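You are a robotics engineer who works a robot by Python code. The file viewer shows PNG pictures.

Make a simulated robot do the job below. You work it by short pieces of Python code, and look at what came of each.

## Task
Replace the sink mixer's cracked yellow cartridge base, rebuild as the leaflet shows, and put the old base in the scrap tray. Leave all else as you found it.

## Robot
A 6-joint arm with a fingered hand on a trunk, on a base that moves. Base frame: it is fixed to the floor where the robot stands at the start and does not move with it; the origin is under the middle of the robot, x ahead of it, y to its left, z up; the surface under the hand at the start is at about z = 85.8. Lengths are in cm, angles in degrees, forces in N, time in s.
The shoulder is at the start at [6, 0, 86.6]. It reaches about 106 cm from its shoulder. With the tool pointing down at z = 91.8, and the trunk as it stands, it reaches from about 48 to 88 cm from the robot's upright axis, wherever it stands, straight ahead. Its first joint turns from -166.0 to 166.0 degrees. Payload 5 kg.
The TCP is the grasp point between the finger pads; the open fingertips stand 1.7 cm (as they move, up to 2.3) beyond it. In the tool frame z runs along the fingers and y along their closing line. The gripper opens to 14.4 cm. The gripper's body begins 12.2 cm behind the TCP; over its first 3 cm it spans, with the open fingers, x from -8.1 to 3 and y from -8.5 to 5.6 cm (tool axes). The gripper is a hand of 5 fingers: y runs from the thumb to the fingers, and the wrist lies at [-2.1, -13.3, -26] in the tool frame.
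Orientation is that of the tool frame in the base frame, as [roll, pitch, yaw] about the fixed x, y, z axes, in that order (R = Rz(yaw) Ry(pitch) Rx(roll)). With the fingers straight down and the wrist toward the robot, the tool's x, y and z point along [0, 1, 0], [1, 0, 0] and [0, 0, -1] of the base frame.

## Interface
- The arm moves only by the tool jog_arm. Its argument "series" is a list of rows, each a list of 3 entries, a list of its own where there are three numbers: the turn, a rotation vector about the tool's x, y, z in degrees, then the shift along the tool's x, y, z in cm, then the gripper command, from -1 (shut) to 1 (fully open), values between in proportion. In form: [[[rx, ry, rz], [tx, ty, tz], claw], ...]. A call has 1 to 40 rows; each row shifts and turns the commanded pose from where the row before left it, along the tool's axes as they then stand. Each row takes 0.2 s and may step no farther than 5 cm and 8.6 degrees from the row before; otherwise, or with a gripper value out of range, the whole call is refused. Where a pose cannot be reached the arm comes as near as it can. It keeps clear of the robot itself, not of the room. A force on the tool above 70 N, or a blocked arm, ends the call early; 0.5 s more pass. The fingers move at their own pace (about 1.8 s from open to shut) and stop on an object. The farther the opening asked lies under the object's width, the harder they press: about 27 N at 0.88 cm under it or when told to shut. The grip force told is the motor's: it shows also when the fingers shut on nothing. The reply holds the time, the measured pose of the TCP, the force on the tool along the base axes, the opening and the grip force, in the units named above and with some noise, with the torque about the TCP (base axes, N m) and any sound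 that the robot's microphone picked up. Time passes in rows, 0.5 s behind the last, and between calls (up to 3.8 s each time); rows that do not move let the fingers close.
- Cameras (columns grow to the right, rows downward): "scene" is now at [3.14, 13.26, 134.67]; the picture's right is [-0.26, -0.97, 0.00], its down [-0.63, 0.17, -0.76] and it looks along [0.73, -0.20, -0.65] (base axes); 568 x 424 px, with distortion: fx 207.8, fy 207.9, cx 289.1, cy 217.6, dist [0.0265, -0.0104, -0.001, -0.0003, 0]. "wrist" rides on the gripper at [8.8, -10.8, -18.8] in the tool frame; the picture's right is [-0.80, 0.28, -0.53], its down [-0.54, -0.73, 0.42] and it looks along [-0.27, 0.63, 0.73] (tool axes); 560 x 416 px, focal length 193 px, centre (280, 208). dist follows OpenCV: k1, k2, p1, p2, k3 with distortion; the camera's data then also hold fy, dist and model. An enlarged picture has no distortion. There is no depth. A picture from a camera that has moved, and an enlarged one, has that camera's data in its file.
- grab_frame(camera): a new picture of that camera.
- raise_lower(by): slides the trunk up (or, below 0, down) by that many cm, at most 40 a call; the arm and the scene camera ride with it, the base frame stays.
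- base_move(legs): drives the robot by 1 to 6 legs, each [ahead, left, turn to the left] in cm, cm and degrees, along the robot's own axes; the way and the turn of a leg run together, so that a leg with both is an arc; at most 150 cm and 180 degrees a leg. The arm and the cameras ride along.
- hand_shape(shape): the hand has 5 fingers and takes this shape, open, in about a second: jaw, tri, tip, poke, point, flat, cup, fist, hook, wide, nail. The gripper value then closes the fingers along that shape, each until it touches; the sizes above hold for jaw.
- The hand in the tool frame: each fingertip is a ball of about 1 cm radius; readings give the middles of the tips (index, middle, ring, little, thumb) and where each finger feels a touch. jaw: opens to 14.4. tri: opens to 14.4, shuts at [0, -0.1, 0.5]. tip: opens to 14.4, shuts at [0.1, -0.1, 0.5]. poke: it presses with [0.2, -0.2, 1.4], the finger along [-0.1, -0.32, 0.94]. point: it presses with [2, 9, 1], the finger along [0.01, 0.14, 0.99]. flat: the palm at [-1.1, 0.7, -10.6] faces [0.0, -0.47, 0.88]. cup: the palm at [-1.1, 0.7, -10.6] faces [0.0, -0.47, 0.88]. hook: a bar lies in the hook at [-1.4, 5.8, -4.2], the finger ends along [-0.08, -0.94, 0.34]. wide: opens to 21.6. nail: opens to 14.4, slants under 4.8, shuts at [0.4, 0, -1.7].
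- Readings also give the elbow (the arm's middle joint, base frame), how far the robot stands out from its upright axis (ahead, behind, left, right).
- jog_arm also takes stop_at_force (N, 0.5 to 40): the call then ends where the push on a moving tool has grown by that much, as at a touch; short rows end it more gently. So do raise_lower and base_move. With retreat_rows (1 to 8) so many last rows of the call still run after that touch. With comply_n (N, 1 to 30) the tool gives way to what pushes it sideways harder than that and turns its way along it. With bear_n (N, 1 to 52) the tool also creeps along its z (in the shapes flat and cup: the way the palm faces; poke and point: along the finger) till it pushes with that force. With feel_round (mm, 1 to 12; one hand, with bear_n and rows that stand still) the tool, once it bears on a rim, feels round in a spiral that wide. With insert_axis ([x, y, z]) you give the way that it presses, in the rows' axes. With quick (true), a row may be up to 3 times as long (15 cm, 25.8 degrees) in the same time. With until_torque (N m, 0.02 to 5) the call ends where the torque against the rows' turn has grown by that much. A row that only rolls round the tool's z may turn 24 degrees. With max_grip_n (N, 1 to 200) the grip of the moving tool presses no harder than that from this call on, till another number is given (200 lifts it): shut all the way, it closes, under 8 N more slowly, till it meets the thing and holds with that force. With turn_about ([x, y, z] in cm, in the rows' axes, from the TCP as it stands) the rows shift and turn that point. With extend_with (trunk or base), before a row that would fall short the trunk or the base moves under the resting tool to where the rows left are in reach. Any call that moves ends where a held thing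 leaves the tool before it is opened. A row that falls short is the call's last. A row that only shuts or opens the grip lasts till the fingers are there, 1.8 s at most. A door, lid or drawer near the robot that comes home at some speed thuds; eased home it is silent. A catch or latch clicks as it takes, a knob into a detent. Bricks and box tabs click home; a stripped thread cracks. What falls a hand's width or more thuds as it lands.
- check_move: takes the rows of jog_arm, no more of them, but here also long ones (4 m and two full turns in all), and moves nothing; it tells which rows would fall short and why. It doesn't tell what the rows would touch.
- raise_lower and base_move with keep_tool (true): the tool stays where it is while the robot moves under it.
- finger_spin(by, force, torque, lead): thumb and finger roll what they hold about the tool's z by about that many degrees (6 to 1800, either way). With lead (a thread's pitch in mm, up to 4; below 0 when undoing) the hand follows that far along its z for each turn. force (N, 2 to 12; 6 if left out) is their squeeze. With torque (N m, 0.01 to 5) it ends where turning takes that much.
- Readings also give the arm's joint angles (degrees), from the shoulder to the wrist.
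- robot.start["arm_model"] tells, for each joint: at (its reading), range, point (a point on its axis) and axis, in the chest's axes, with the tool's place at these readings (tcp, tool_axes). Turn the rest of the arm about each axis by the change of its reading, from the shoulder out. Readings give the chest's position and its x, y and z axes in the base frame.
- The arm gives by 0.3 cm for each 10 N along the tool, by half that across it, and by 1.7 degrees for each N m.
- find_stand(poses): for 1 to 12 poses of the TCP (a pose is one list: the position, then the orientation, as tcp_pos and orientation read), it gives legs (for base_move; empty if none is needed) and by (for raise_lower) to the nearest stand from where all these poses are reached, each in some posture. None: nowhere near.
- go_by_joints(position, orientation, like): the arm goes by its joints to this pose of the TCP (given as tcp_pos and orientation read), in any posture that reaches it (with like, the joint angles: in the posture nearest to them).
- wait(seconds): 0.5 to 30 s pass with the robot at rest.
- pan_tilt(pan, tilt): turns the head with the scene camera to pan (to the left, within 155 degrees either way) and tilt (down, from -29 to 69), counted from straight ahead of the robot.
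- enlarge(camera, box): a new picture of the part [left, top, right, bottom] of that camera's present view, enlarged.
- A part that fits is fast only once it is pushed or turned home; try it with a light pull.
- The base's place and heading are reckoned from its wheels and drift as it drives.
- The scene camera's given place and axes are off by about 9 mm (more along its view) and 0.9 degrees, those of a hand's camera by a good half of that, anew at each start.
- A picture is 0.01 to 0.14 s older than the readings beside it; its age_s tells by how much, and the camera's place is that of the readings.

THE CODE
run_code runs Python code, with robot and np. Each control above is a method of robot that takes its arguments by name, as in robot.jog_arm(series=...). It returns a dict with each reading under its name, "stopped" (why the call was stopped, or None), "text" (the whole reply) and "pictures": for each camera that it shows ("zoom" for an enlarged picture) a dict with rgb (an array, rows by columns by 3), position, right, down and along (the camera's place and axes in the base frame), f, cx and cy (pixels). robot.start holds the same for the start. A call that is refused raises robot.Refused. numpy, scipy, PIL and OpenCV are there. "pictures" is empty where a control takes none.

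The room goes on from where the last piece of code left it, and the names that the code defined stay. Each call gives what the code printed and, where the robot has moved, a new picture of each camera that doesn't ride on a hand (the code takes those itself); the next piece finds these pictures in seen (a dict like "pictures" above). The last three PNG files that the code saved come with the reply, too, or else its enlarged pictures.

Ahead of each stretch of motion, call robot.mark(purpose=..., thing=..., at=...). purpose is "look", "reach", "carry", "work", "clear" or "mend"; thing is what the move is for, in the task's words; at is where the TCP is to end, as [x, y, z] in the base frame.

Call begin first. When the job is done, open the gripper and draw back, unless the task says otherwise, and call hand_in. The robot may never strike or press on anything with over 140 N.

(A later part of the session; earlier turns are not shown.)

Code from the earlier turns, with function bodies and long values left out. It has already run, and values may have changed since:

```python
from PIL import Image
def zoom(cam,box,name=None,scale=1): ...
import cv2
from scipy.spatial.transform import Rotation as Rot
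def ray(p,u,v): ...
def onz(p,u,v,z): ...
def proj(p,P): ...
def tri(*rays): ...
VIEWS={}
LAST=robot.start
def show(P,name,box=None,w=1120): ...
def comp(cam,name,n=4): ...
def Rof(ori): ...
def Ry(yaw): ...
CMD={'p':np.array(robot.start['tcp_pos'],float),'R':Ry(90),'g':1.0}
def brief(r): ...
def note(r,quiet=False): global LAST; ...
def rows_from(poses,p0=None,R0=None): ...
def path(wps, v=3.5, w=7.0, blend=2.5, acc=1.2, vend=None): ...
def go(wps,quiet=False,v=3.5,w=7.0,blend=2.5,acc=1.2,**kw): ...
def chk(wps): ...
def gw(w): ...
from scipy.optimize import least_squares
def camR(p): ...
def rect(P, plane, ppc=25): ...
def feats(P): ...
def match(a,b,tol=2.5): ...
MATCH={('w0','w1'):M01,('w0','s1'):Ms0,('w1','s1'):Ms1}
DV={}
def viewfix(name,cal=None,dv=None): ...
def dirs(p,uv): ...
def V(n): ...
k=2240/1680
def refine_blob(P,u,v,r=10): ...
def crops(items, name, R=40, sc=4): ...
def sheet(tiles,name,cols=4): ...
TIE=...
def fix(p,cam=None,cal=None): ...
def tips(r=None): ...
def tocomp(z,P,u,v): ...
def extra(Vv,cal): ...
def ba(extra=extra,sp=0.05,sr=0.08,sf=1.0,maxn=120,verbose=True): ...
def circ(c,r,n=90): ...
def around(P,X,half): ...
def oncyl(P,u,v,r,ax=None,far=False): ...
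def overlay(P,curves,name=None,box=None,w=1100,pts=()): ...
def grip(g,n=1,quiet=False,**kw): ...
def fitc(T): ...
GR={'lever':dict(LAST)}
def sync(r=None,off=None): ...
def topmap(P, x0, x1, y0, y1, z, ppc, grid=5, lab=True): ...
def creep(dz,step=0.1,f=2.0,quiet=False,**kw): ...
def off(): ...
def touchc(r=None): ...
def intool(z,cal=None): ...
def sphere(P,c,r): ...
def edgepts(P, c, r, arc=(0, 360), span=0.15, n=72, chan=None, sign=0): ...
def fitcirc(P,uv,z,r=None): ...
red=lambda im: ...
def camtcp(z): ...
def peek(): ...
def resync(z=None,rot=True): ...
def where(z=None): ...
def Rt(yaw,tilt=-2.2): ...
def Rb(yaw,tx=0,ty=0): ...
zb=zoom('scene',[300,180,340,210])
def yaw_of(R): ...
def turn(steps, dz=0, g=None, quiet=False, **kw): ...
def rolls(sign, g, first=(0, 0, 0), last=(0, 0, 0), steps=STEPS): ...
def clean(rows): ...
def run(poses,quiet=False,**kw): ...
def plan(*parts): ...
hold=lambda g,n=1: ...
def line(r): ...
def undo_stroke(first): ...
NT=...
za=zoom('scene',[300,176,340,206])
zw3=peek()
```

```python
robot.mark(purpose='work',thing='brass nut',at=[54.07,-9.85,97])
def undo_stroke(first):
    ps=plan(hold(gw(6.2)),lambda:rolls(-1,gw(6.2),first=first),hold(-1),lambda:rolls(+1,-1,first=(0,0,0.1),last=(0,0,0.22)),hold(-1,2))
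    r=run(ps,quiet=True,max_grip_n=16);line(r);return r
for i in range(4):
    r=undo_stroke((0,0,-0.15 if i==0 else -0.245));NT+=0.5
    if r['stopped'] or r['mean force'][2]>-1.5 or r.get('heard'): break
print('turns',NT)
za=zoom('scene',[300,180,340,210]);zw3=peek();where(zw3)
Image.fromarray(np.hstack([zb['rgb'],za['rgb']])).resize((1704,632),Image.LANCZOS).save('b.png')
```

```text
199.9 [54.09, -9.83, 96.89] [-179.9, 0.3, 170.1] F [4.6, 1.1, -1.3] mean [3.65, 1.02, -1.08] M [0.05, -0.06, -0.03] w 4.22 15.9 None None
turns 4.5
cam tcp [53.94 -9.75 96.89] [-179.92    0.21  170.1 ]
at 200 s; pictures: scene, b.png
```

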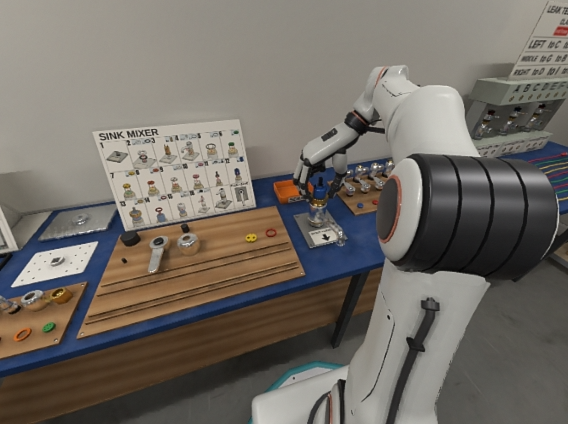

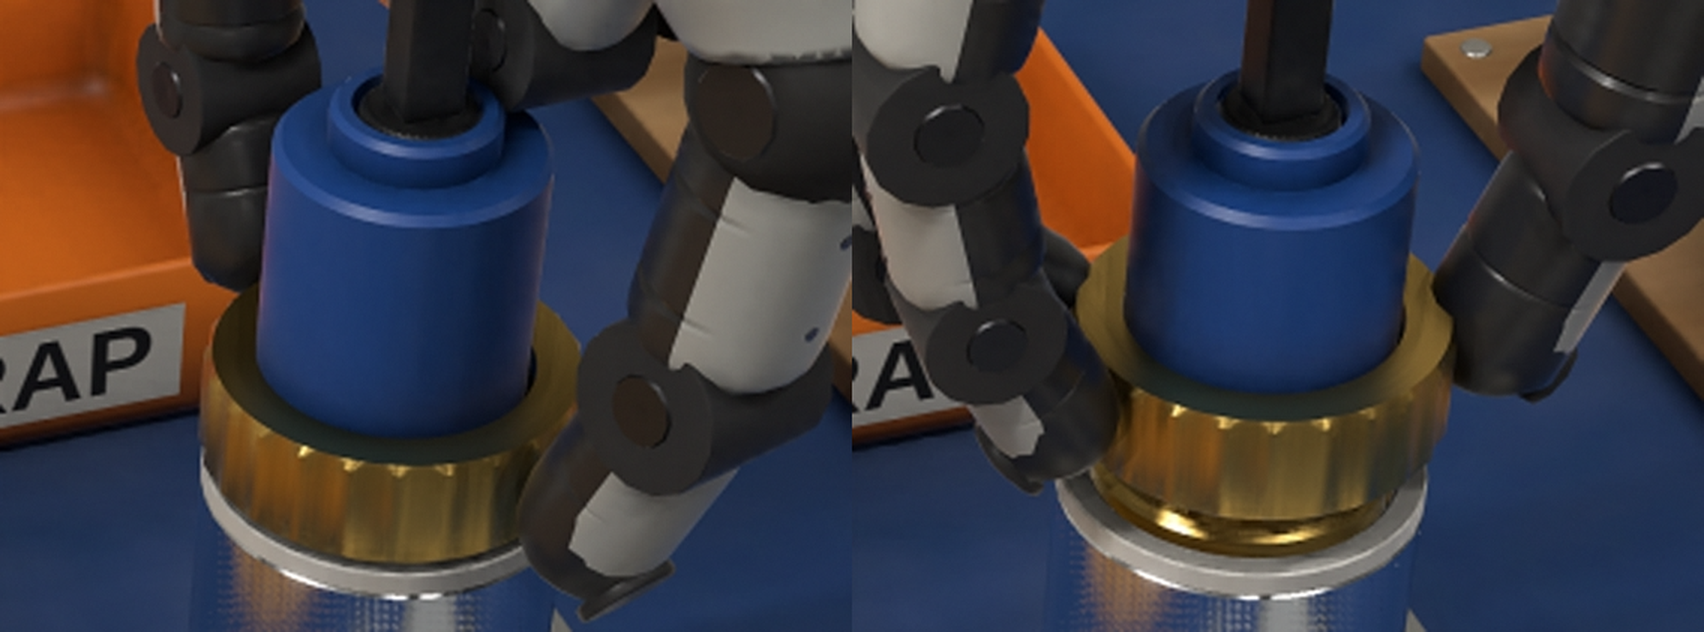

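```python
GR['nut']=dict(LAST);GR['nut_cmd']=dict(CMD);ZN=zw3
robot.mark(purpose='carry',thing='brass nut',at=[52.5,21.5,87.4])
p=CMD['p'].copy()
r=run([(p+[0.1,0.1,0.1],CMD['R'],-1)]+[(p+[0.1,0.1,z_],CMD['R'],-1) for z_ in(0.35,0.7,1.1,1.5,1.8)],stop_at_force=6)
za=zoom('scene',[300,176,340,206]);zw3=peek();where(zw3)
Image.fromarray(np.hstack([za['rgb'][:416],zw3['rgb']])).resize((1692,624),Image.LANCZOS).save('b.png')
```

```text
clock: 201.6
tcp_pos: [54.15, -9.53, 98.71]
orientation: [-179.8, 0.2, 170.0]
ft_force: [0.3, 0.4, 0.2]
moment: [-0.04, 0.0, 0.02]
grip_width: 4.15
grip_force: 15.7
fingertips: [[1.32, 3.14, 0.58], [-1.13, 2.97, 0.49], [-3.61, -0.58, -9.31], [-5.22, -0.85, -10.04], [-0.05, -3.55, 0.41]]
touch: [[0.94, 2.53, 0.63], [-0.91, 2.27, 0.56], -, -, [0.03, -2.76, 0.43]]
joint angles: [25.8, 13.5, 0.0, 75.4, -7.6, 124.6, -145.8]
joints allow a turn about the tool's z of: [210.0, -10.0]
meas-cmd [-0.02  0.22 -0.01] [ 0.2 -0.2  0. ]
cam tcp [54.02 -9.74 98.73] [-179.84    0.15  169.95]
at 202 s; pictures: scene, b.png
```

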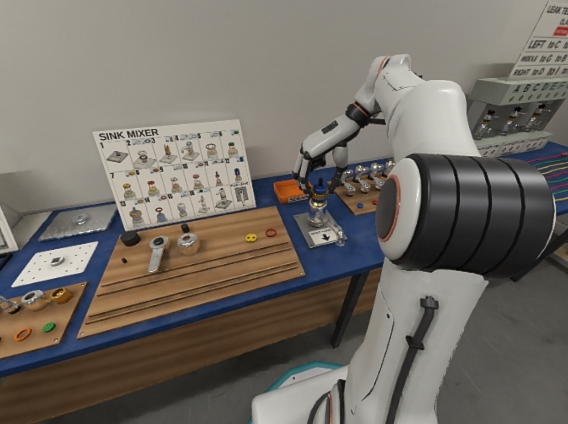

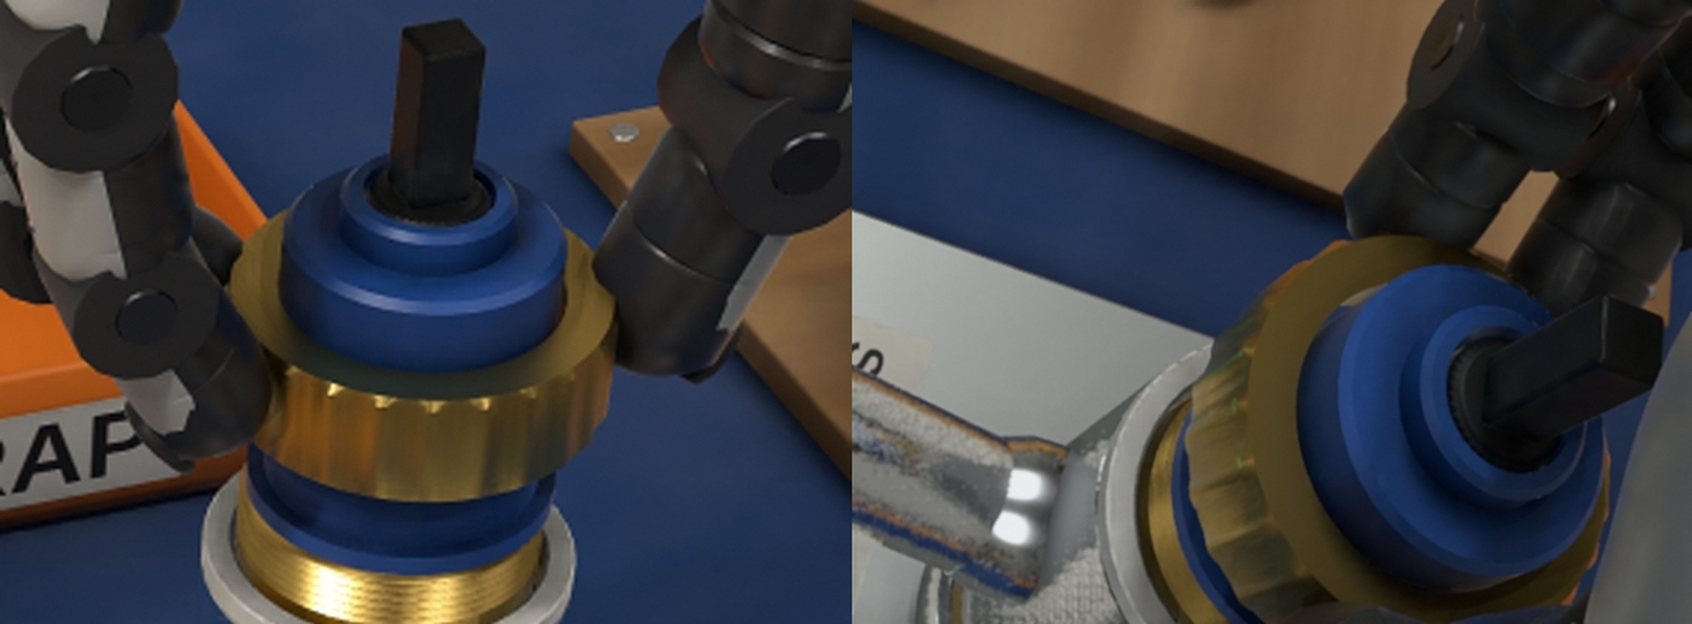

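```python
p=CMD['p'].copy()
r=go([(p+[0,0,3.5],None,None),(p+[0,0,7.6],Ry(160),None),((54,-1,106),Ry(140),None),((53.5,20.7,95),Ry(102),None),((53.5,20.7,88.1),Ry(100),None)],blend=2.0,acc=0.8)
r=creep(-0.8,0.1,2.0)
zw=peek();where(zw)
Image.fromarray(zw['rgb']).resize((1120,832),Image.LANCZOS).save('a.png')
```

```text
clock: 206.5
tcp_pos: [53.43, 20.78, 87.94]
orientation: [179.9, 0.5, 100.1]
ft_force: [-0.4, -0.2, -2.0]
moment: [-0.01, 0.02, 0.04]
grip_width: 4.21
grip_force: 15.7
fingertips: [[1.32, 3.14, 0.58], [-1.13, 2.97, 0.49], [-3.61, -0.58, -9.31], [-5.22, -0.85, -10.04], [-0.05, -3.55, 0.41]]
touch: [[0.97, 2.46, 0.63], [-0.89, 2.31, 0.47], -, -, [-0.02, -2.88, 0.38]]
joint angles: [-25.4, -9.7, 0.0, 116.5, -26.9, 44.4, 12.8]
joints allow a turn about the tool's z of: [140.0, -130.0]
meas-cmd [-0.07  0.08 -0.16] [-0.1 -0.5 -0.1]
clock: 208.2
tcp_pos: [53.49, 20.72, 87.61]
orientation: [179.8, 0.5, 100.1]
ft_force: [-0.6, -0.3, -0.7]
moment: [0.02, 0.0, -0.01]
grip_width: 4.21
grip_force: 16.1
shape: tri
fingertips: [[1.32, 3.14, 0.58], [-1.13, 2.97, 0.49], [-3.61, -0.58, -9.31], [-5.22, -0.85, -10.04], [-0.05, -3.55, 0.41]]
touch: [[1.02, 2.46, 0.6], [-0.91, 2.34, 0.47], -, -, [-0.06, -2.74, 0.35]]
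joint angles: [-25.3, -9.4, 0.0, 116.7, -26.9, 43.8, 13.1]
elbow: [4.22, -0.93, 122.33]
joints allow a turn about the tool's z of: [140.0, -130.0]
trunk travel left (down, up): [-27.5, 31.5]
robot x, y, heading: [0.24, -0.16, 0.2]
stands out: [62.3, 31.9, 31.9, 31.9]
chest position: [0.08, 0.16, 86.59]
chest axes: [[1.0, 0.0, -0.0005], [0.0, 1.0, -0.0008], [0.0005, 0.0008, 1.0]]
head pan, tilt: [-15.0, 40.8]
stopped in row 6: the force on the tool changed by as much as was asked; the commanded pose now lies on the row's line, as far along as the tool got
meas-cmd [-0.01  0.02  0.31] [-0.2 -0.5 -0.1]
STOPPED: stopped in row 6: the force on the tool changed by as much as was asked; the commanded pose now lies on the row's line, as far along as the tool got
cam tcp [53.56 20.78 87.59] [179.95   0.41 100.  ]
at 208 s; pictures: scene, a.png
```

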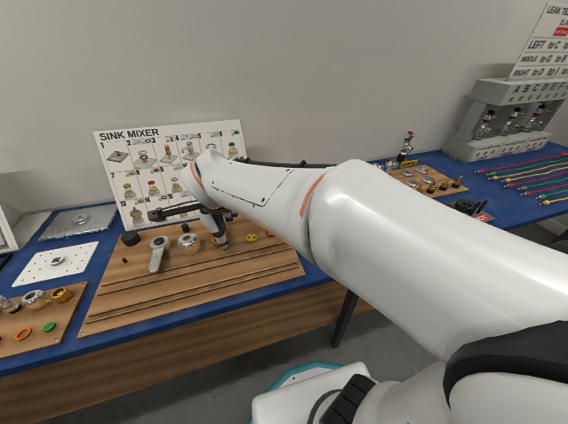

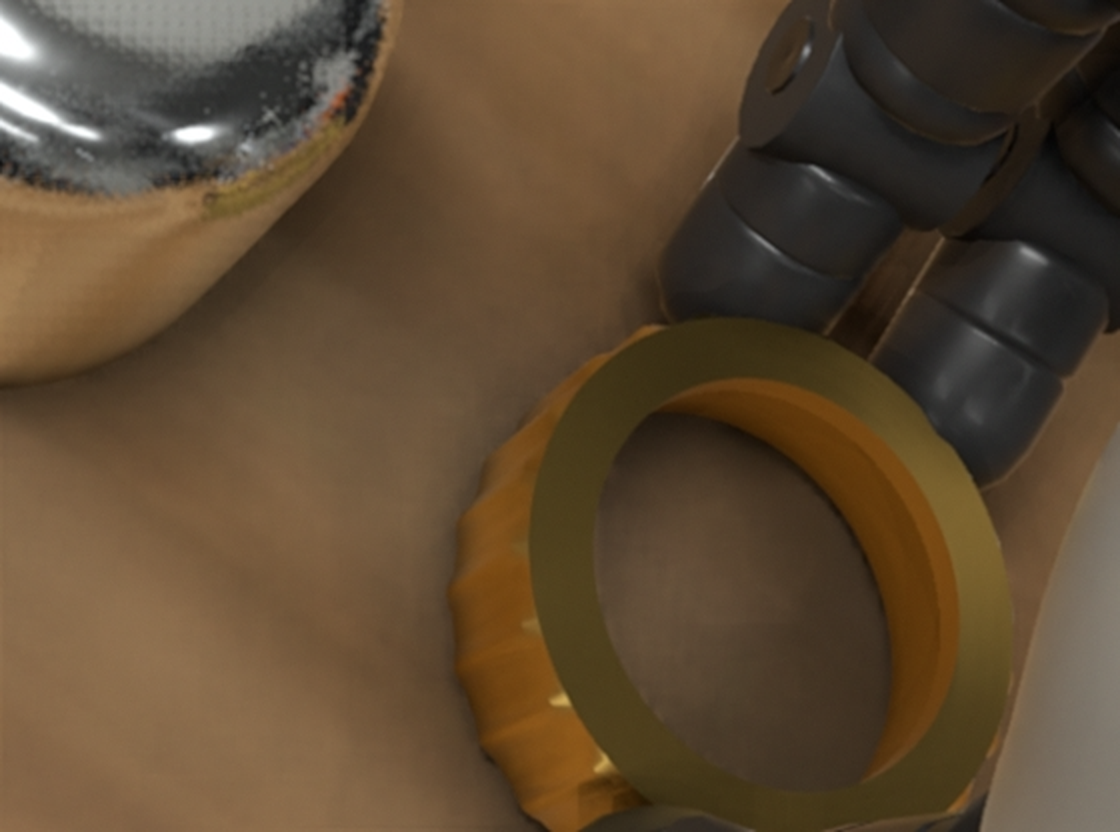

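```python
GR['nut_down']=dict(LAST); ZNd=zw
robot.mark(purpose='clear',thing='brass nut',at=[53.5,20.7,93])
r=grip(gw(6.0),1,quiet=True)
robot.mark(purpose='reach',thing='blue cartridge housing',at=[54.07,-9.88,98.8])
p=CMD['p'].copy()
r=go([(p+[0,0,6],100,gw(6.0)),((54,-1,106),118,gw(5.2)),((54.07,-9.88,105.3),122,gw(5.2))],blend=5)
zw=zoom('wrist',[215,215,305,285],'a.png',2);where(zw); zs=zoom('scene',[296,170,350,210],'b.png',2)
w6=comp('wrist','w6')
```

```text
clock: 213.2
tcp_pos: [53.99, -9.72, 105.09]
orientation: [179.9, 0.4, 121.8]
ft_force: [0.1, 0.1, 0.2]
moment: [-0.02, 0.03, -0.02]
grip_width: 5.26
grip_force: 0.1
fingertips: [[1.15, 3.58, 0.58], [-1.34, 3.62, 0.61], [-3.59, -1.02, -7.8], [-5.2, -1.19, -8.67], [0.04, -3.81, 0.34]]
joint angles: [26.2, -3.5, 0.0, 86.3, 4.1, 92.3, -87.4]
joints allow a turn about the tool's z of: [150.0, -60.0]
meas-cmd [-0.08  0.16 -0.21] [-0.1 -0.4  0.2]
cam tcp [ 54.19  -9.94 105.11] [179.81   0.42 121.82]
at 213 s; pictures: scene, a.png, b.png
```

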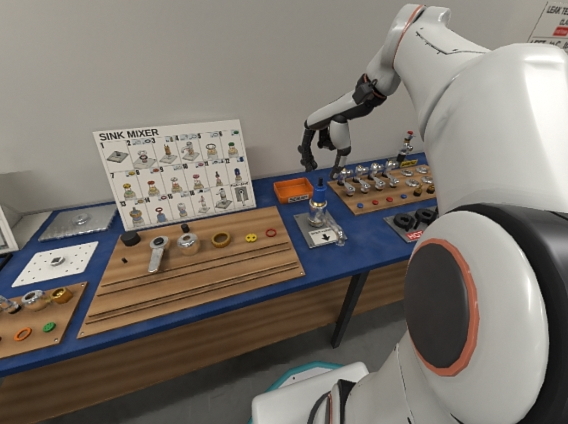

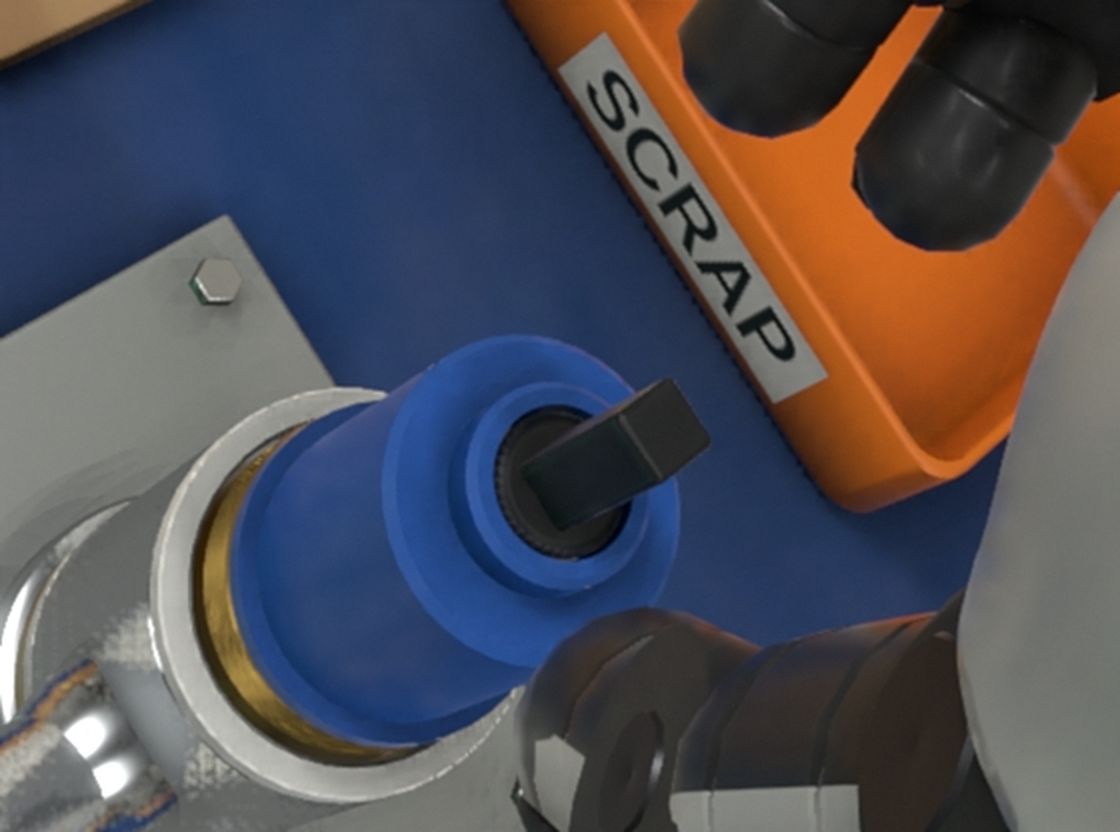

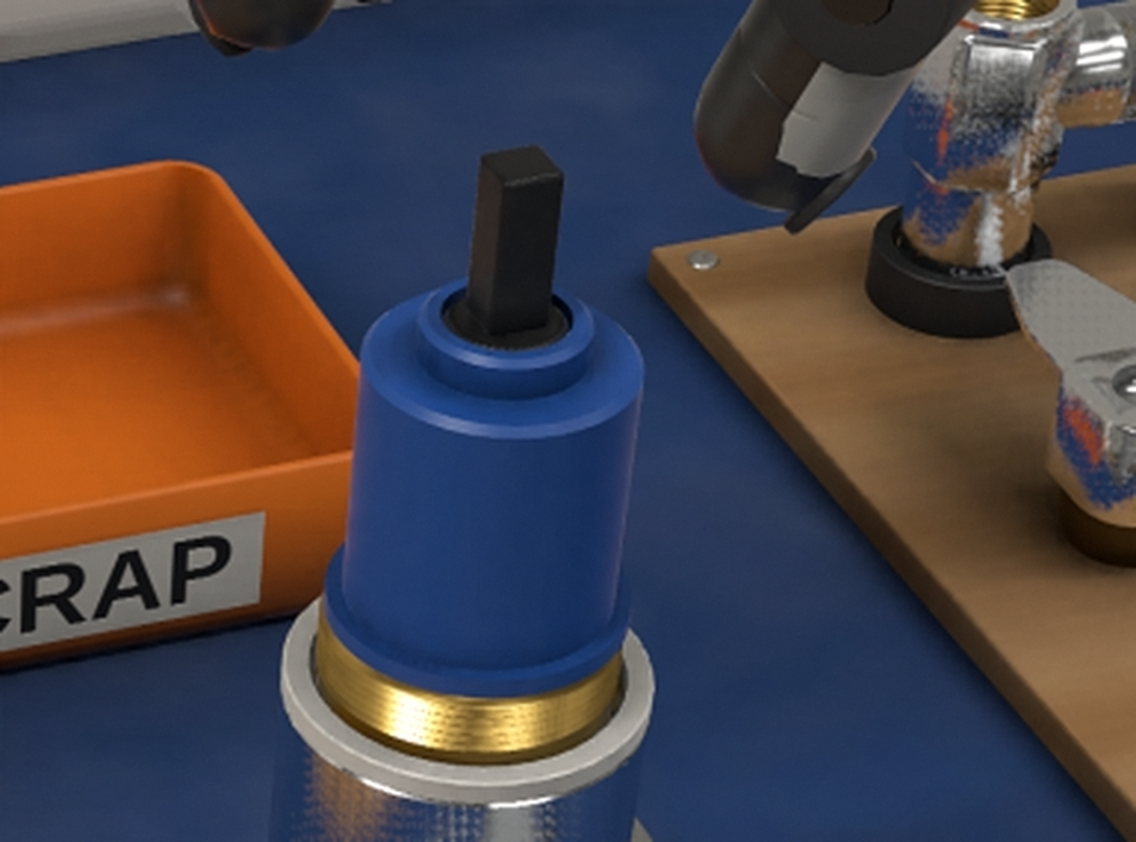

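```python
for a,b in [('w4','w6'),('w1','w6'),('w2','w6'),('w6','s2'),('w3','w6'),('w4','w5'),('w0','w5')]:
    MATCH[(a,b)]=match(a,b,1.0); print(a,b,len(MATCH[(a,b)]))
G={'BR':{'w5':(318*k,1041*k),'w4':(970.0,817.3),'w2':(1084.4,935.9)},
'FR':{'w5':(985*k,1095*k),'w4':(333.4,1103.8),'w2':(560.9,842.2)},
'pBL':{'w5':(616*k,886*k),'w4':(691*k,720*k)},
'pBR':{'w5':(679*k,678*k),'w2':(724*k,908*k)},
'pFL':{'w5':(871*k,939*k),'w4':(493*k,833*k),'w1':(656*k,1068*k)},
'pFR':{'w4':(589*k,996*k),'w2':(503*k,912*k),'w0':(1066*k,1084*k)},
'rF':{'w5':(777*k,568*k),'w4':(803*k,1020*k),'w2':(642*k,1103*k)},
'rB':{'w5':(415*k,398*k),'w2':(928*k,1052*k),'w1':(1052*k,975*k)}}
GX={}
for t,o in G.items():
    X,e=tri(*[ray(V(n),*uv) for n,uv in o.items()]);print(t,X,np.round(e,2));GX[t]=X
names=['w0','w1','w2','w3','w4','w5','w6']
ts=list(GX)
sheet(crops([(n,GX[t]) for t in ts[:4] for n in names],'',R=24,sc=5),'a.png',7)
sheet(crops([(n,GX[t]) for t in ts[4:] for n in names],'',R=24,sc=5),'b.png',7)
```

```text
w4 w6 13
w1 w6 684
w2 w6 289
w6 s2 343
w3 w6 291
w4 w5 9
w0 w5 2
BR [66.03  2.08 85.65] [0.05 0.01 0.06]
FR [36.43  0.8  85.76] [0.01 0.02 0.03]
pBL [58.5  -4.47 86.02] [0.01 0.01]
pBR [ 58.95 -14.85  86.12] [0.03 0.03]
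pFL [44.91 -4.99 86.13] [0.01 0.01 0.02]
pFR [ 45.38 -15.41  86.24] [0.   0.08 0.08]
rF [ 55.15 -25.2   85.71] [0.09 0.02 0.11]
rB [ 76.62 -24.27  85.76] [0.09 0.07 0.05]
at 213 s; pictures: a.png, b.png
```

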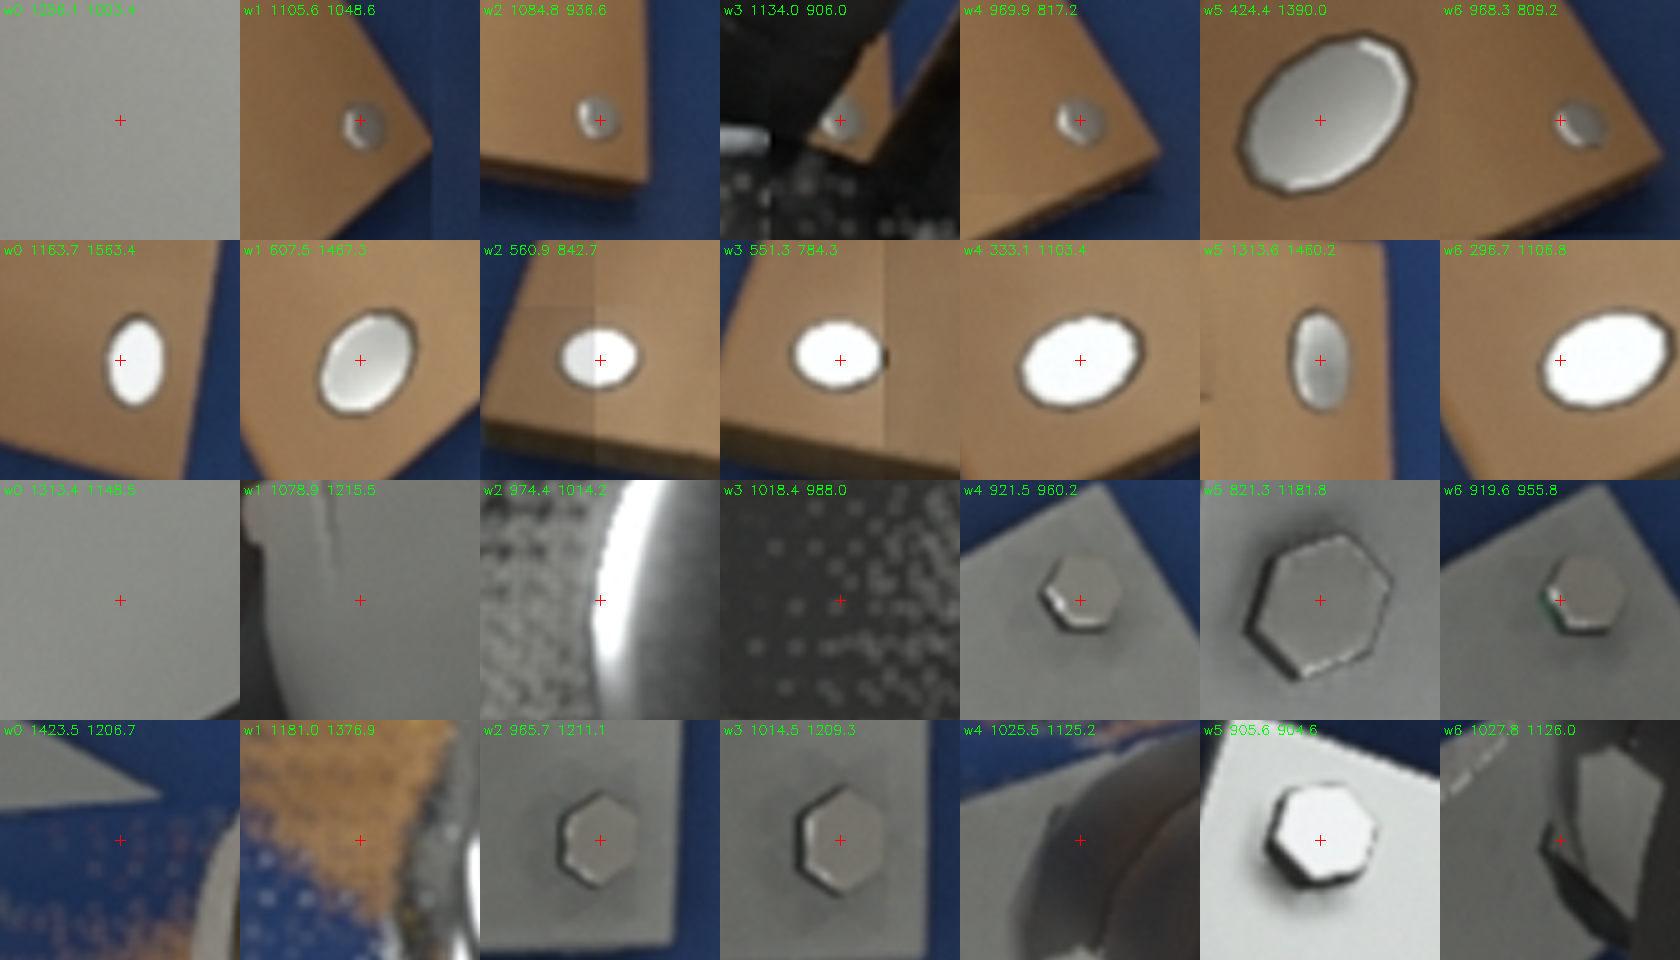

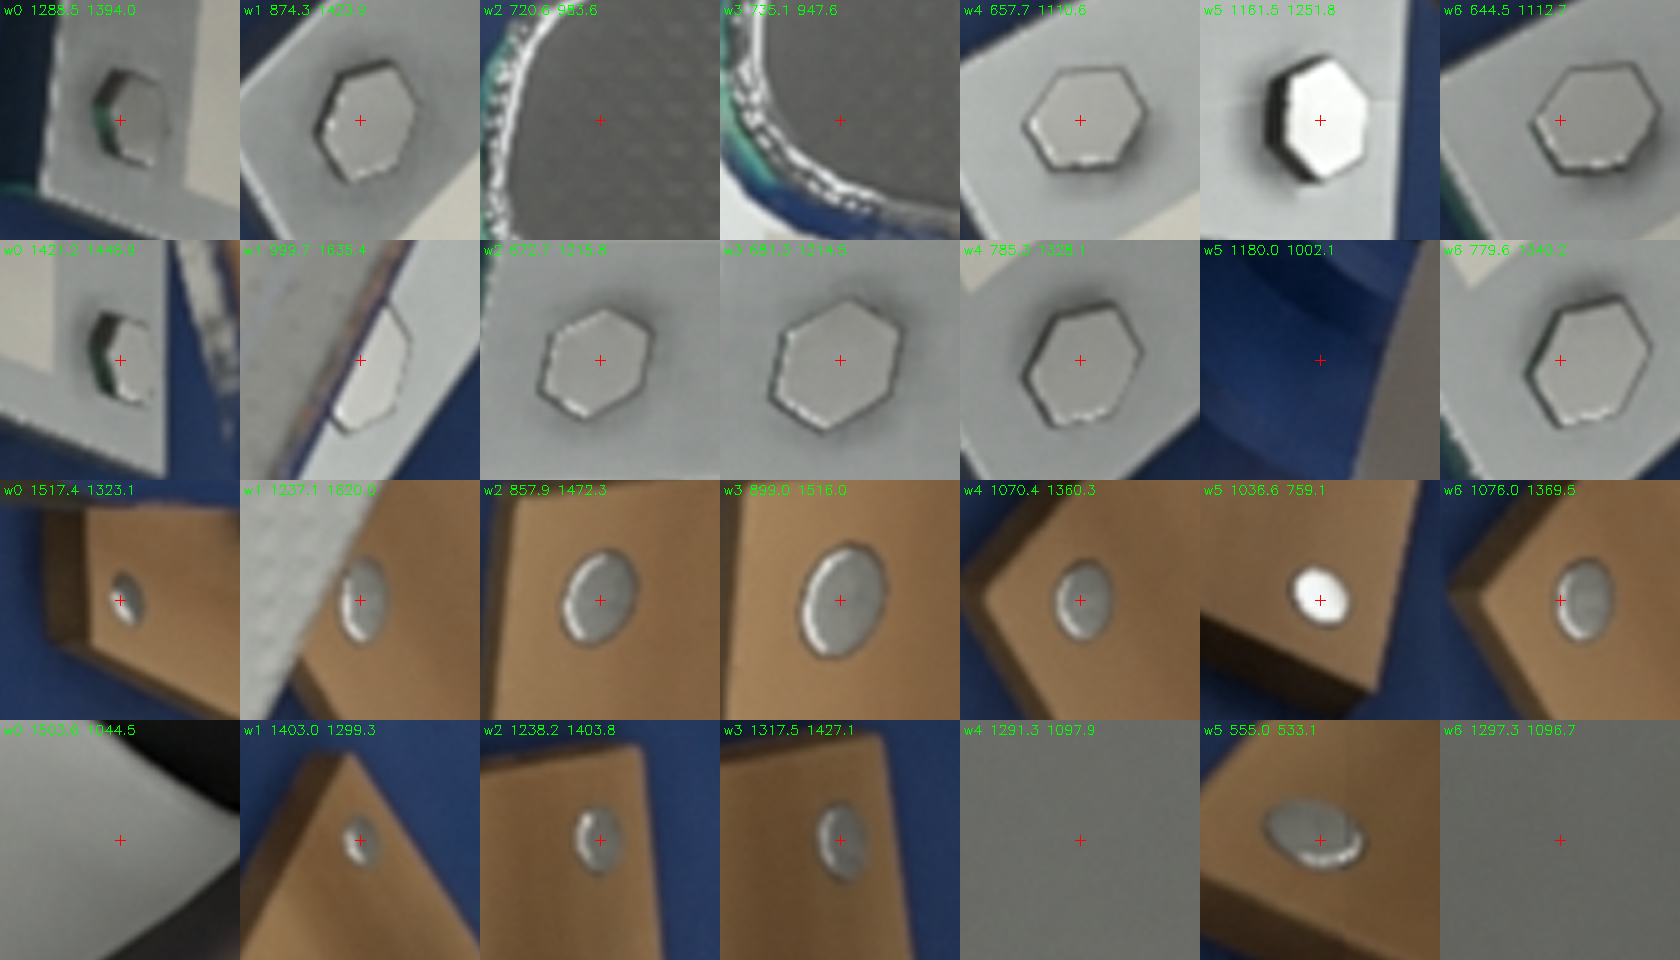

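```python
PX={'BR':{'w1':(364,127),'w2':(598,117),'w4':(1081,121),'w5':(1326,114),'w6':(1580,124)},
'FR':{'w0':(136,361),'w1':(368,363),'w2':(600,358),'w3':(838,355),'w4':(1081,361),'w5':(1320,360),'w6':(1605,359)},
'pBL':{'w4':(1087,590),'w5':(1325,602),'w6':(1590,591)},
'pBR':{'w2':(603,840),'w3':(847,840),'w5':(1328,832)},
'pFL':{'w0':(138,119),'w1':(370,122),'w4':(1088,117),'w5':(1326,119),'w6':(1598,117)},
'pFR':{'w2':(597,363),'w3':(838,365),'w4':(1087,364),'w6':(1594,361)},
'rF':{'w0':(127,599),'w1':(363,601),'w2':(600,598),'w3':(843,601),'w4':(1085,600),'w5':(1321,597),'w6':(1585,600)},
'rB':{'w1':(362,841),'w2':(599,840),'w3':(842,842),'w5':(1314,835)}}
for t,o in PX.items():
    TIE.setdefault(t,{})
    for n,(u,v) in o.items():
        TIE[t][n]=tuple(proj(V(n),GX[t])[0]+np.array([u%240-120,v%240-120])/5)
MATCH[('w4','w5')]=[];MATCH[('w0','w5')]=[];MATCH[('w4','w6')]=[]
ba(sf=0.01,sp=0.09,sr=0.1,maxn=60)
for t,o in TIE.items():
    GX[t]=tri(*[ray(V(n),*uv) for n,uv in o.items()])[0];print(t,GX[t])
for n in names:
    P=VIEWS[n];c,e=camtcp(P);d=DV[n]
    true=P['tcp']+Rot.from_rotvec(d[3:],degrees=True).apply(c-P['tcp'])+d[:3]
    print(n,'reading-true',P['tcp']-true,'cam-true',c-true)
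```

```text
cost 1316.3925131206104
wrist [ 0.12  0.31 -0.01 -0.08 -0.29 -0.13  0.  ] +- [0.07 0.08 0.11 0.1  0.09 0.12 0.01]
scene [ 0.44 -0.46  3.99  0.2  -0.38  0.23  0.  ] +- [0.18 0.13 0.18 0.1  0.15 0.13 0.01]
{('w0', 'w1'): 0.19, ('w0', 's1'): 0.14, ('w1', 's1'): 0.23, ('w0', 'w2'): 0.53, ('w1', 'w2'): 0.27, ('w2', 's2'): 0.39, ('w1', 's2'): 0.17, ('w0', 's2'): 0.13, ('w2', 'w3'): 0.09, ('w1', 'w3'): 0.33, ('w3', 's2'): 0.36, ('w1', 'w4'): 0.11, ('w2', 'w4'): 0.2, ('w0', 'w4'): 0.13, ('w4', 's2'): 0.12, ('w1', 'w6'): 0.13, ('w2', 'w6'): 0.25, ('w6', 's2'): 0.19, ('w3', 'w6'): 0.21}
s1 [-0.02  0.   -0.02  0.01 -0.02 -0.01]
s2 [ 0.04 -0.01  0.01 -0.    0.01  0.01]
w0 [0.02 0.07 0.02 0.03 0.14 0.06]
w1 [ 0.02 -0.03  0.06  0.05 -0.1   0.02]
w2 [ 0.05  0.03  0.01  0.05 -0.04  0.03]
w3 [ 0.06 -0.03  0.06 -0.03 -0.06 -0.08]
w4 [-0.02 -0.06 -0.13 -0.02 -0.01 -0.1 ]
w5 [-0.03 -0.02  0.01 -0.01 -0.01  0.03]
w6 [-0.1   0.09 -0.03  0.04  0.08  0.05]
[-0.59 -0.22 -0.11  0.24  0.36  0.12  0.77 -0.14 -0.24 -0.11  0.63 -0.12  0.21  0.54 -0.46  0.17  0.21  0.2   0.18 -0.22  0.17  0.26  0.11 -0.34
  0.35  0.27  0.33  0.28 -0.08 -0.27  0.88  0.51  0.03 -0.08  0.29 -0.24  0.02 -0.13 -0.35  0.19 -0.02 -0.22 -0.27 -0.13 -0.15 -0.5  -0.07  0.
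  0.5   0.25 -0.22 -0.12 -0.25 -0.19 -0.55 -0.11  0.93  0.04  0.46 -0.36 -0.3   0.42 -0.74  0.76 -0.11  0.27  0.42  0.33  0.5  -0.19  0.2  -0.07
 -0.13 -0.03 -0.13  0.04 -0.3   0.18 -0.18  0.1   0.12 -0.01  0.02 -0.07 -0.05 -0.2   0.51 -0.56  0.05 -0.14  0.17 -0.14  0.49 -0.46 -0.02 -0.92]
FR [36.49  0.76 85.84]
FL [34.43 49.27 85.81]
BR [65.96  2.02 85.82]
pBL [58.51 -4.45 86.36]
pBR [ 58.95 -14.87  86.33]
pFL [44.97 -5.02 86.32]
pFR [ 45.42 -15.45  86.31]
rF [ 55.17 -25.18  85.81]
rB [ 76.65 -24.28  85.79]
w0 reading-true [-0.03 -0.04 -0.05] cam-true [-0.02 -0.07 -0.02]
w1 reading-true [ 0.   -0.04 -0.06] cam-true [-0.02  0.03 -0.06]
w2 reading-true [0.   0.06 0.01] cam-true [-0.05 -0.03 -0.01]
w3 reading-true [-0.12  0.02  0.04] cam-true [-0.06  0.03 -0.06]
w4 reading-true [-0.02  0.04  0.05] cam-true [0.02 0.06 0.13]
w5 reading-true [-0.18  0.12  0.16] cam-true [ 0.03  0.02 -0.01]
w6 reading-true [-0.1   0.13  0.01] cam-true [ 0.1  -0.09  0.03]
at 213 s; pictures: none, as the robot has not moved
```

```python
from scipy.spatial import cKDTree
MAPX=[];MAPD=[]
for (a,b),m in MATCH.items():
    if len(m)<8 or a[0]!='w' or b[0]!='w': continue
    Va,Vb=V(a),V(b);ta,tb=cKDTree(VIEWS[a]['kp']),cKDTree(VIEWS[b]['kp'])
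    for _,ua,_,ub in m:
        ra,rb=ray(Va,*ua),ray(Vb,*ub)
        if ra[1]@rb[1]>np.cos(np.radians(12)): continue
        X,e=tri(ra,rb)
        if e[0]>0.012: continue
        if X[0]<66 and -20<X[1]<50 and not(X[1]<-3 and X[2]<86.3): continue
        for n,t_,u_ in((a,ta,ua),(b,tb,ub)):
            MAPX.append(X);MAPD.append(VIEWS[n]['de'][t_.query(u_)[1]])
MAPX=np.array(MAPX);MAPD=np.array(MAPD);print(len(MAPX))
def patch(P,X,h=0.9,ppc=40):
    t=rect(P,(np.array([X[0]+h,X[1]+h,X[2]]),np.array([0,-1.,0]),np.array([-1.,0,0]),2*h,2*h),ppc)
    g=cv2.GaussianBlur(cv2.cvtColor(t,cv2.COLOR_RGB2GRAY).astype(np.float32),(0,0),1.2);g=np.log(g+20)
    return np.sqrt(np.hypot(cv2.Sobel(g,cv2.CV_32F,1,0),cv2.Sobel(g,cv2.CV_32F,0,1)))
TEMP={t:[(V(n)['position'],patch(V(n),GX[t],0.65)) for n in TIE[t] if n[0]=='w'] for t in GX}
def shifted(P,d,c):
    q=dict(P);Rd=Rot.from_rotvec(d[3:],degrees=True);q['position']=c+Rd.apply(P['position']-c)+d[:3]
    for k_ in('right','down','along'): q[k_]=Rd.apply(P[k_])
    return q
def locate(P=None,verbose=True,skip=None):
    if P is None: P=comp('wrist','tmp')
    Q=fix(P);c,e=camtcp(P);kp,de=feats(P);uv=proj(Q,MAPX);tree=cKDTree(kp);XS=[];US=[];WS=[]
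    for i,nb in enumerate(tree.query_ball_point(uv,12)):
        if not nb or (MAPX[i]-Q['position'])@Q['along']<5: continue
        d=np.linalg.norm(de[nb]-MAPD[i],axis=1);j=d.argmin()
        if d[j]<190: XS.append(MAPX[i]);US.append(kp[nb[j]]);WS.append(0.5)
    ns=len(XS)
    if ns>80: WS=[w_*np.sqrt(80/ns) for w_ in WS]
    used=[]
    for t,L in TEMP.items():
        u=proj(Q,GX[t])[0]
        if not(20<u[0]<2220 and 20<u[1]<1644): continue
        im=patch(Q,GX[t],1.1);best=None
        for pos,tp in L:
            if skip is not None and np.allclose(pos,skip): continue
            cc=cv2.matchTemplate(im,tp,cv2.TM_CCOEFF_NORMED);_,mx,_,l=cv2.minMaxLoc(cc)
            if best is None or mx>best[0]: best=(mx,l,cc)
        mx,l,cc=best
        if mx<0.6 or min(l)<1 or max(l)>cc.shape[0]-2: continue
        sub=lambda a,b,c_:0.5*(a-c_)/(a-2*b+c_)
        du=(l[0]+sub(*cc[l[1],l[0]-1:l[0]+2])-(cc.shape[1]-1)/2)/40;dv=(l[1]+sub(*cc[l[1]-1:l[1]+2,l[0]])-(cc.shape[0]-1)/2)/40
        XS.append(GX[t]);US.append(proj(Q,GX[t]+[-dv,-du,0])[0]);WS.append(2.0);used.append(t)
    XS,US,WS=np.array(XS),np.array(US),np.array(WS)
    d0=0.5*(P['tcp']-c)
    def f(d):
        r_=((proj(shifted(Q,d,c),XS)-US)*WS[:,None]).ravel()
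        return np.r_[np.sign(r_)*np.sqrt(np.log1p(r_**2/2)*2),(d[:3]-d0)/0.07,d[3:]/0.1]
    s=least_squares(f,np.r_[d0,0,0,0],x_scale=0.1);s=least_squares(f,s.x,x_scale=0.1);d=s.x
    sd=np.sqrt(np.diag(np.linalg.inv(s.jac.T@s.jac)))
    R=Rot.from_rotvec(d[3:],degrees=True)*Rof(e)
    L=dict(p=c+d[:3],R=R,d=d,c=c)
    if verbose: print('located',L['p'],R.as_euler('xyz',degrees=True),'+-',sd[:3],'reading',P['tcp'],'n',ns,used,'d',d)
    return L
def true(z,L): return shifted(fix(z,'wrist'),L['d'],L['c'])
for n in('w2','w3','w4','w5','w6'):
    L=locate(VIEWS[n],skip=V(n)['position']);print('   ba',DV[n])
L6=L;Pw=true(zw,L6);Ps=fix(zs,'scene')
blue=lambda im:im[...,2]-im[...,0]
ui=edgepts(Pw,[54.07,-9.88,100.2],0.88,span=0.15,chan=blue,sign=1)
print(fitcirc(Pw,ui,100.2))
cs=[circ([54.05,-9.85,100.2],0.88),circ([54.05,-9.85,99.6],1.9),circ([54.05,-9.85,95.4],2.15),circ([54.05,-9.85,94.45],2.75),circ([54.05,-9.85,94.45],2.3)]
overlay(Pw,cs,'a.png',w=1120);overlay(Ps,cs,'b.png',w=1120)
```

```text
4314
located [ 53.69 -10.13 109.48] [-179.81   -0.03  159.69] +- [0.02 0.02 0.03] reading [ 53.67 -10.06 109.48] n 933 ['BR', 'FR', 'pBR', 'pFR', 'rF', 'rB', 'FL'] d [ 0.07  0.02  0.01  0.06 -0.02  0.04]
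   ba [ 0.05  0.03  0.01  0.05 -0.04  0.03]
located [ 53.91  -9.86 102.9 ] [-179.86    0.02  159.67] +- [0.01 0.01 0.02] reading [ 53.8   -9.84 102.96] n 887 ['FR', 'pBR', 'pFR', 'rF', 'rB', 'FL'] d [ 0.05 -0.02  0.05 -0.04 -0.07 -0.09]
   ba [ 0.06 -0.03  0.06 -0.03 -0.06 -0.08]
located [ 53.86  -9.9  106.53] [-179.68    0.01  122.12] +- [0.02 0.02 0.02] reading [ 53.83  -9.86 106.57] n 3252 ['BR', 'FR', 'pBL', 'pFL', 'pFR', 'rF'] d [-0.01 -0.06 -0.12 -0.03 -0.01 -0.09]
   ba [-0.02 -0.06 -0.13 -0.02 -0.01 -0.1 ]
located [ 54.17 -10.14  95.9 ] [179.66  -0.24  -9.82] +- [0.02 0.02 0.02] reading [ 54.02 -10.01  96.06] n 0 ['BR', 'FR', 'rF', 'rB'] d [-0.06 -0.03  0.01 -0.03 -0.03  0.03]
   ba [-0.03 -0.02  0.01 -0.01 -0.01  0.03]
located [ 54.07  -9.85 105.09] [179.86   0.35 121.86] +- [0.02 0.01 0.02] reading [ 53.99  -9.72 105.09] n 3090 ['BR', 'FR', 'pBL', 'pFL', 'pFR', 'rF'] d [-0.12  0.09 -0.02  0.03  0.08  0.04]
   ba [-0.1   0.09 -0.03  0.04  0.08  0.05]
(array([54.21, -9.89,  0.9 ]), 0.001707235020697806, 59)
at 213 s; pictures: a.png, b.png
```

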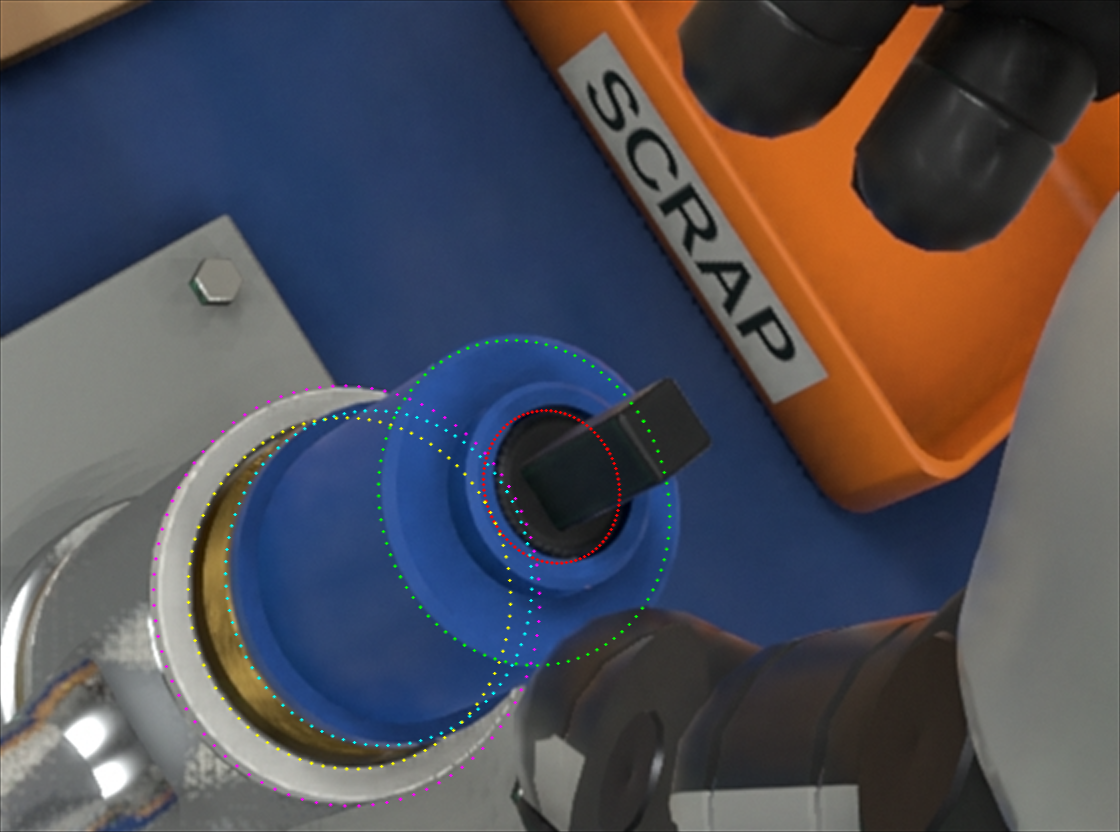

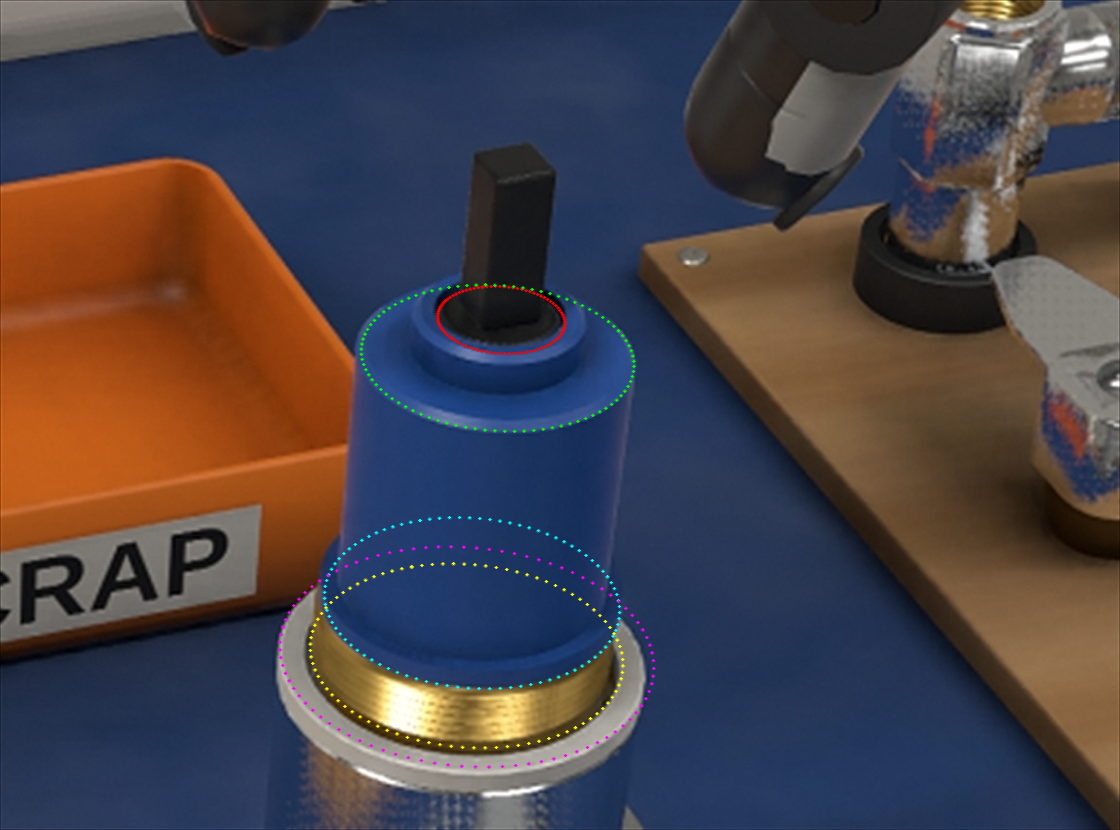

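```python
AX=np.array([54.08,-9.87])
CMD['p']=np.array([54.07,-9.86,105.12]);CMD['R']=CMD['R']*Rot.from_euler('y',-0.35,degrees=True)
r=go([((54.13,-9.87,98.9),122,gw(4.6))],v=2.0,quiet=True)
r=grip(-1,2,max_grip_n=9)
L=locate();zw=peek();GR['housing']=dict(LAST);GR['housing_L']=L;ZH=zw
Image.fromarray(zw['rgb']).resize((1120,832),Image.LANCZOS).save('a.png')
```

```text
clock: 216.7
tcp_pos: [53.99, -9.94, 99.13]
orientation: [179.8, 0.0, 121.9]
ft_force: [-0.3, -0.2, 1.4]
mean force: [0.1, 0.18, 0.26]
moment: [0.03, -0.03, -0.01]
grip_width: 3.11
grip_force: 8.8
fingertips: [[1.26, 2.5, 0.62], [-1.2, 2.43, 0.46], [-3.5, -0.79, -9.16], [-5.33, -0.76, -10.0], [-0.03, -2.76, 0.46]]
touch: [[0.89, 1.71, 0.62], [-0.69, 1.82, 0.55], -, -, [-0.03, -1.95, 0.36]]
joint angles: [26.4, -4.7, 0.0, 96.2, 9.2, 83.1, -88.7]
joints allow a turn about the tool's z of: [160.0, -60.0]
meas-cmd [-0.14 -0.07  0.23] [-0.2 -0.   0.1]
located [54.17 -9.95 98.91] [179.87   0.1  121.9 ] +- [0.01 0.01 0.02] reading [53.99 -9.94 99.13] n 2071 ['BR', 'FR', 'pBL', 'pFL', 'pFR', 'rF'] d [ 0.14 -0.09 -0.09 -0.02  0.03  0.01]
at 217 s; pictures: scene, a.png
```

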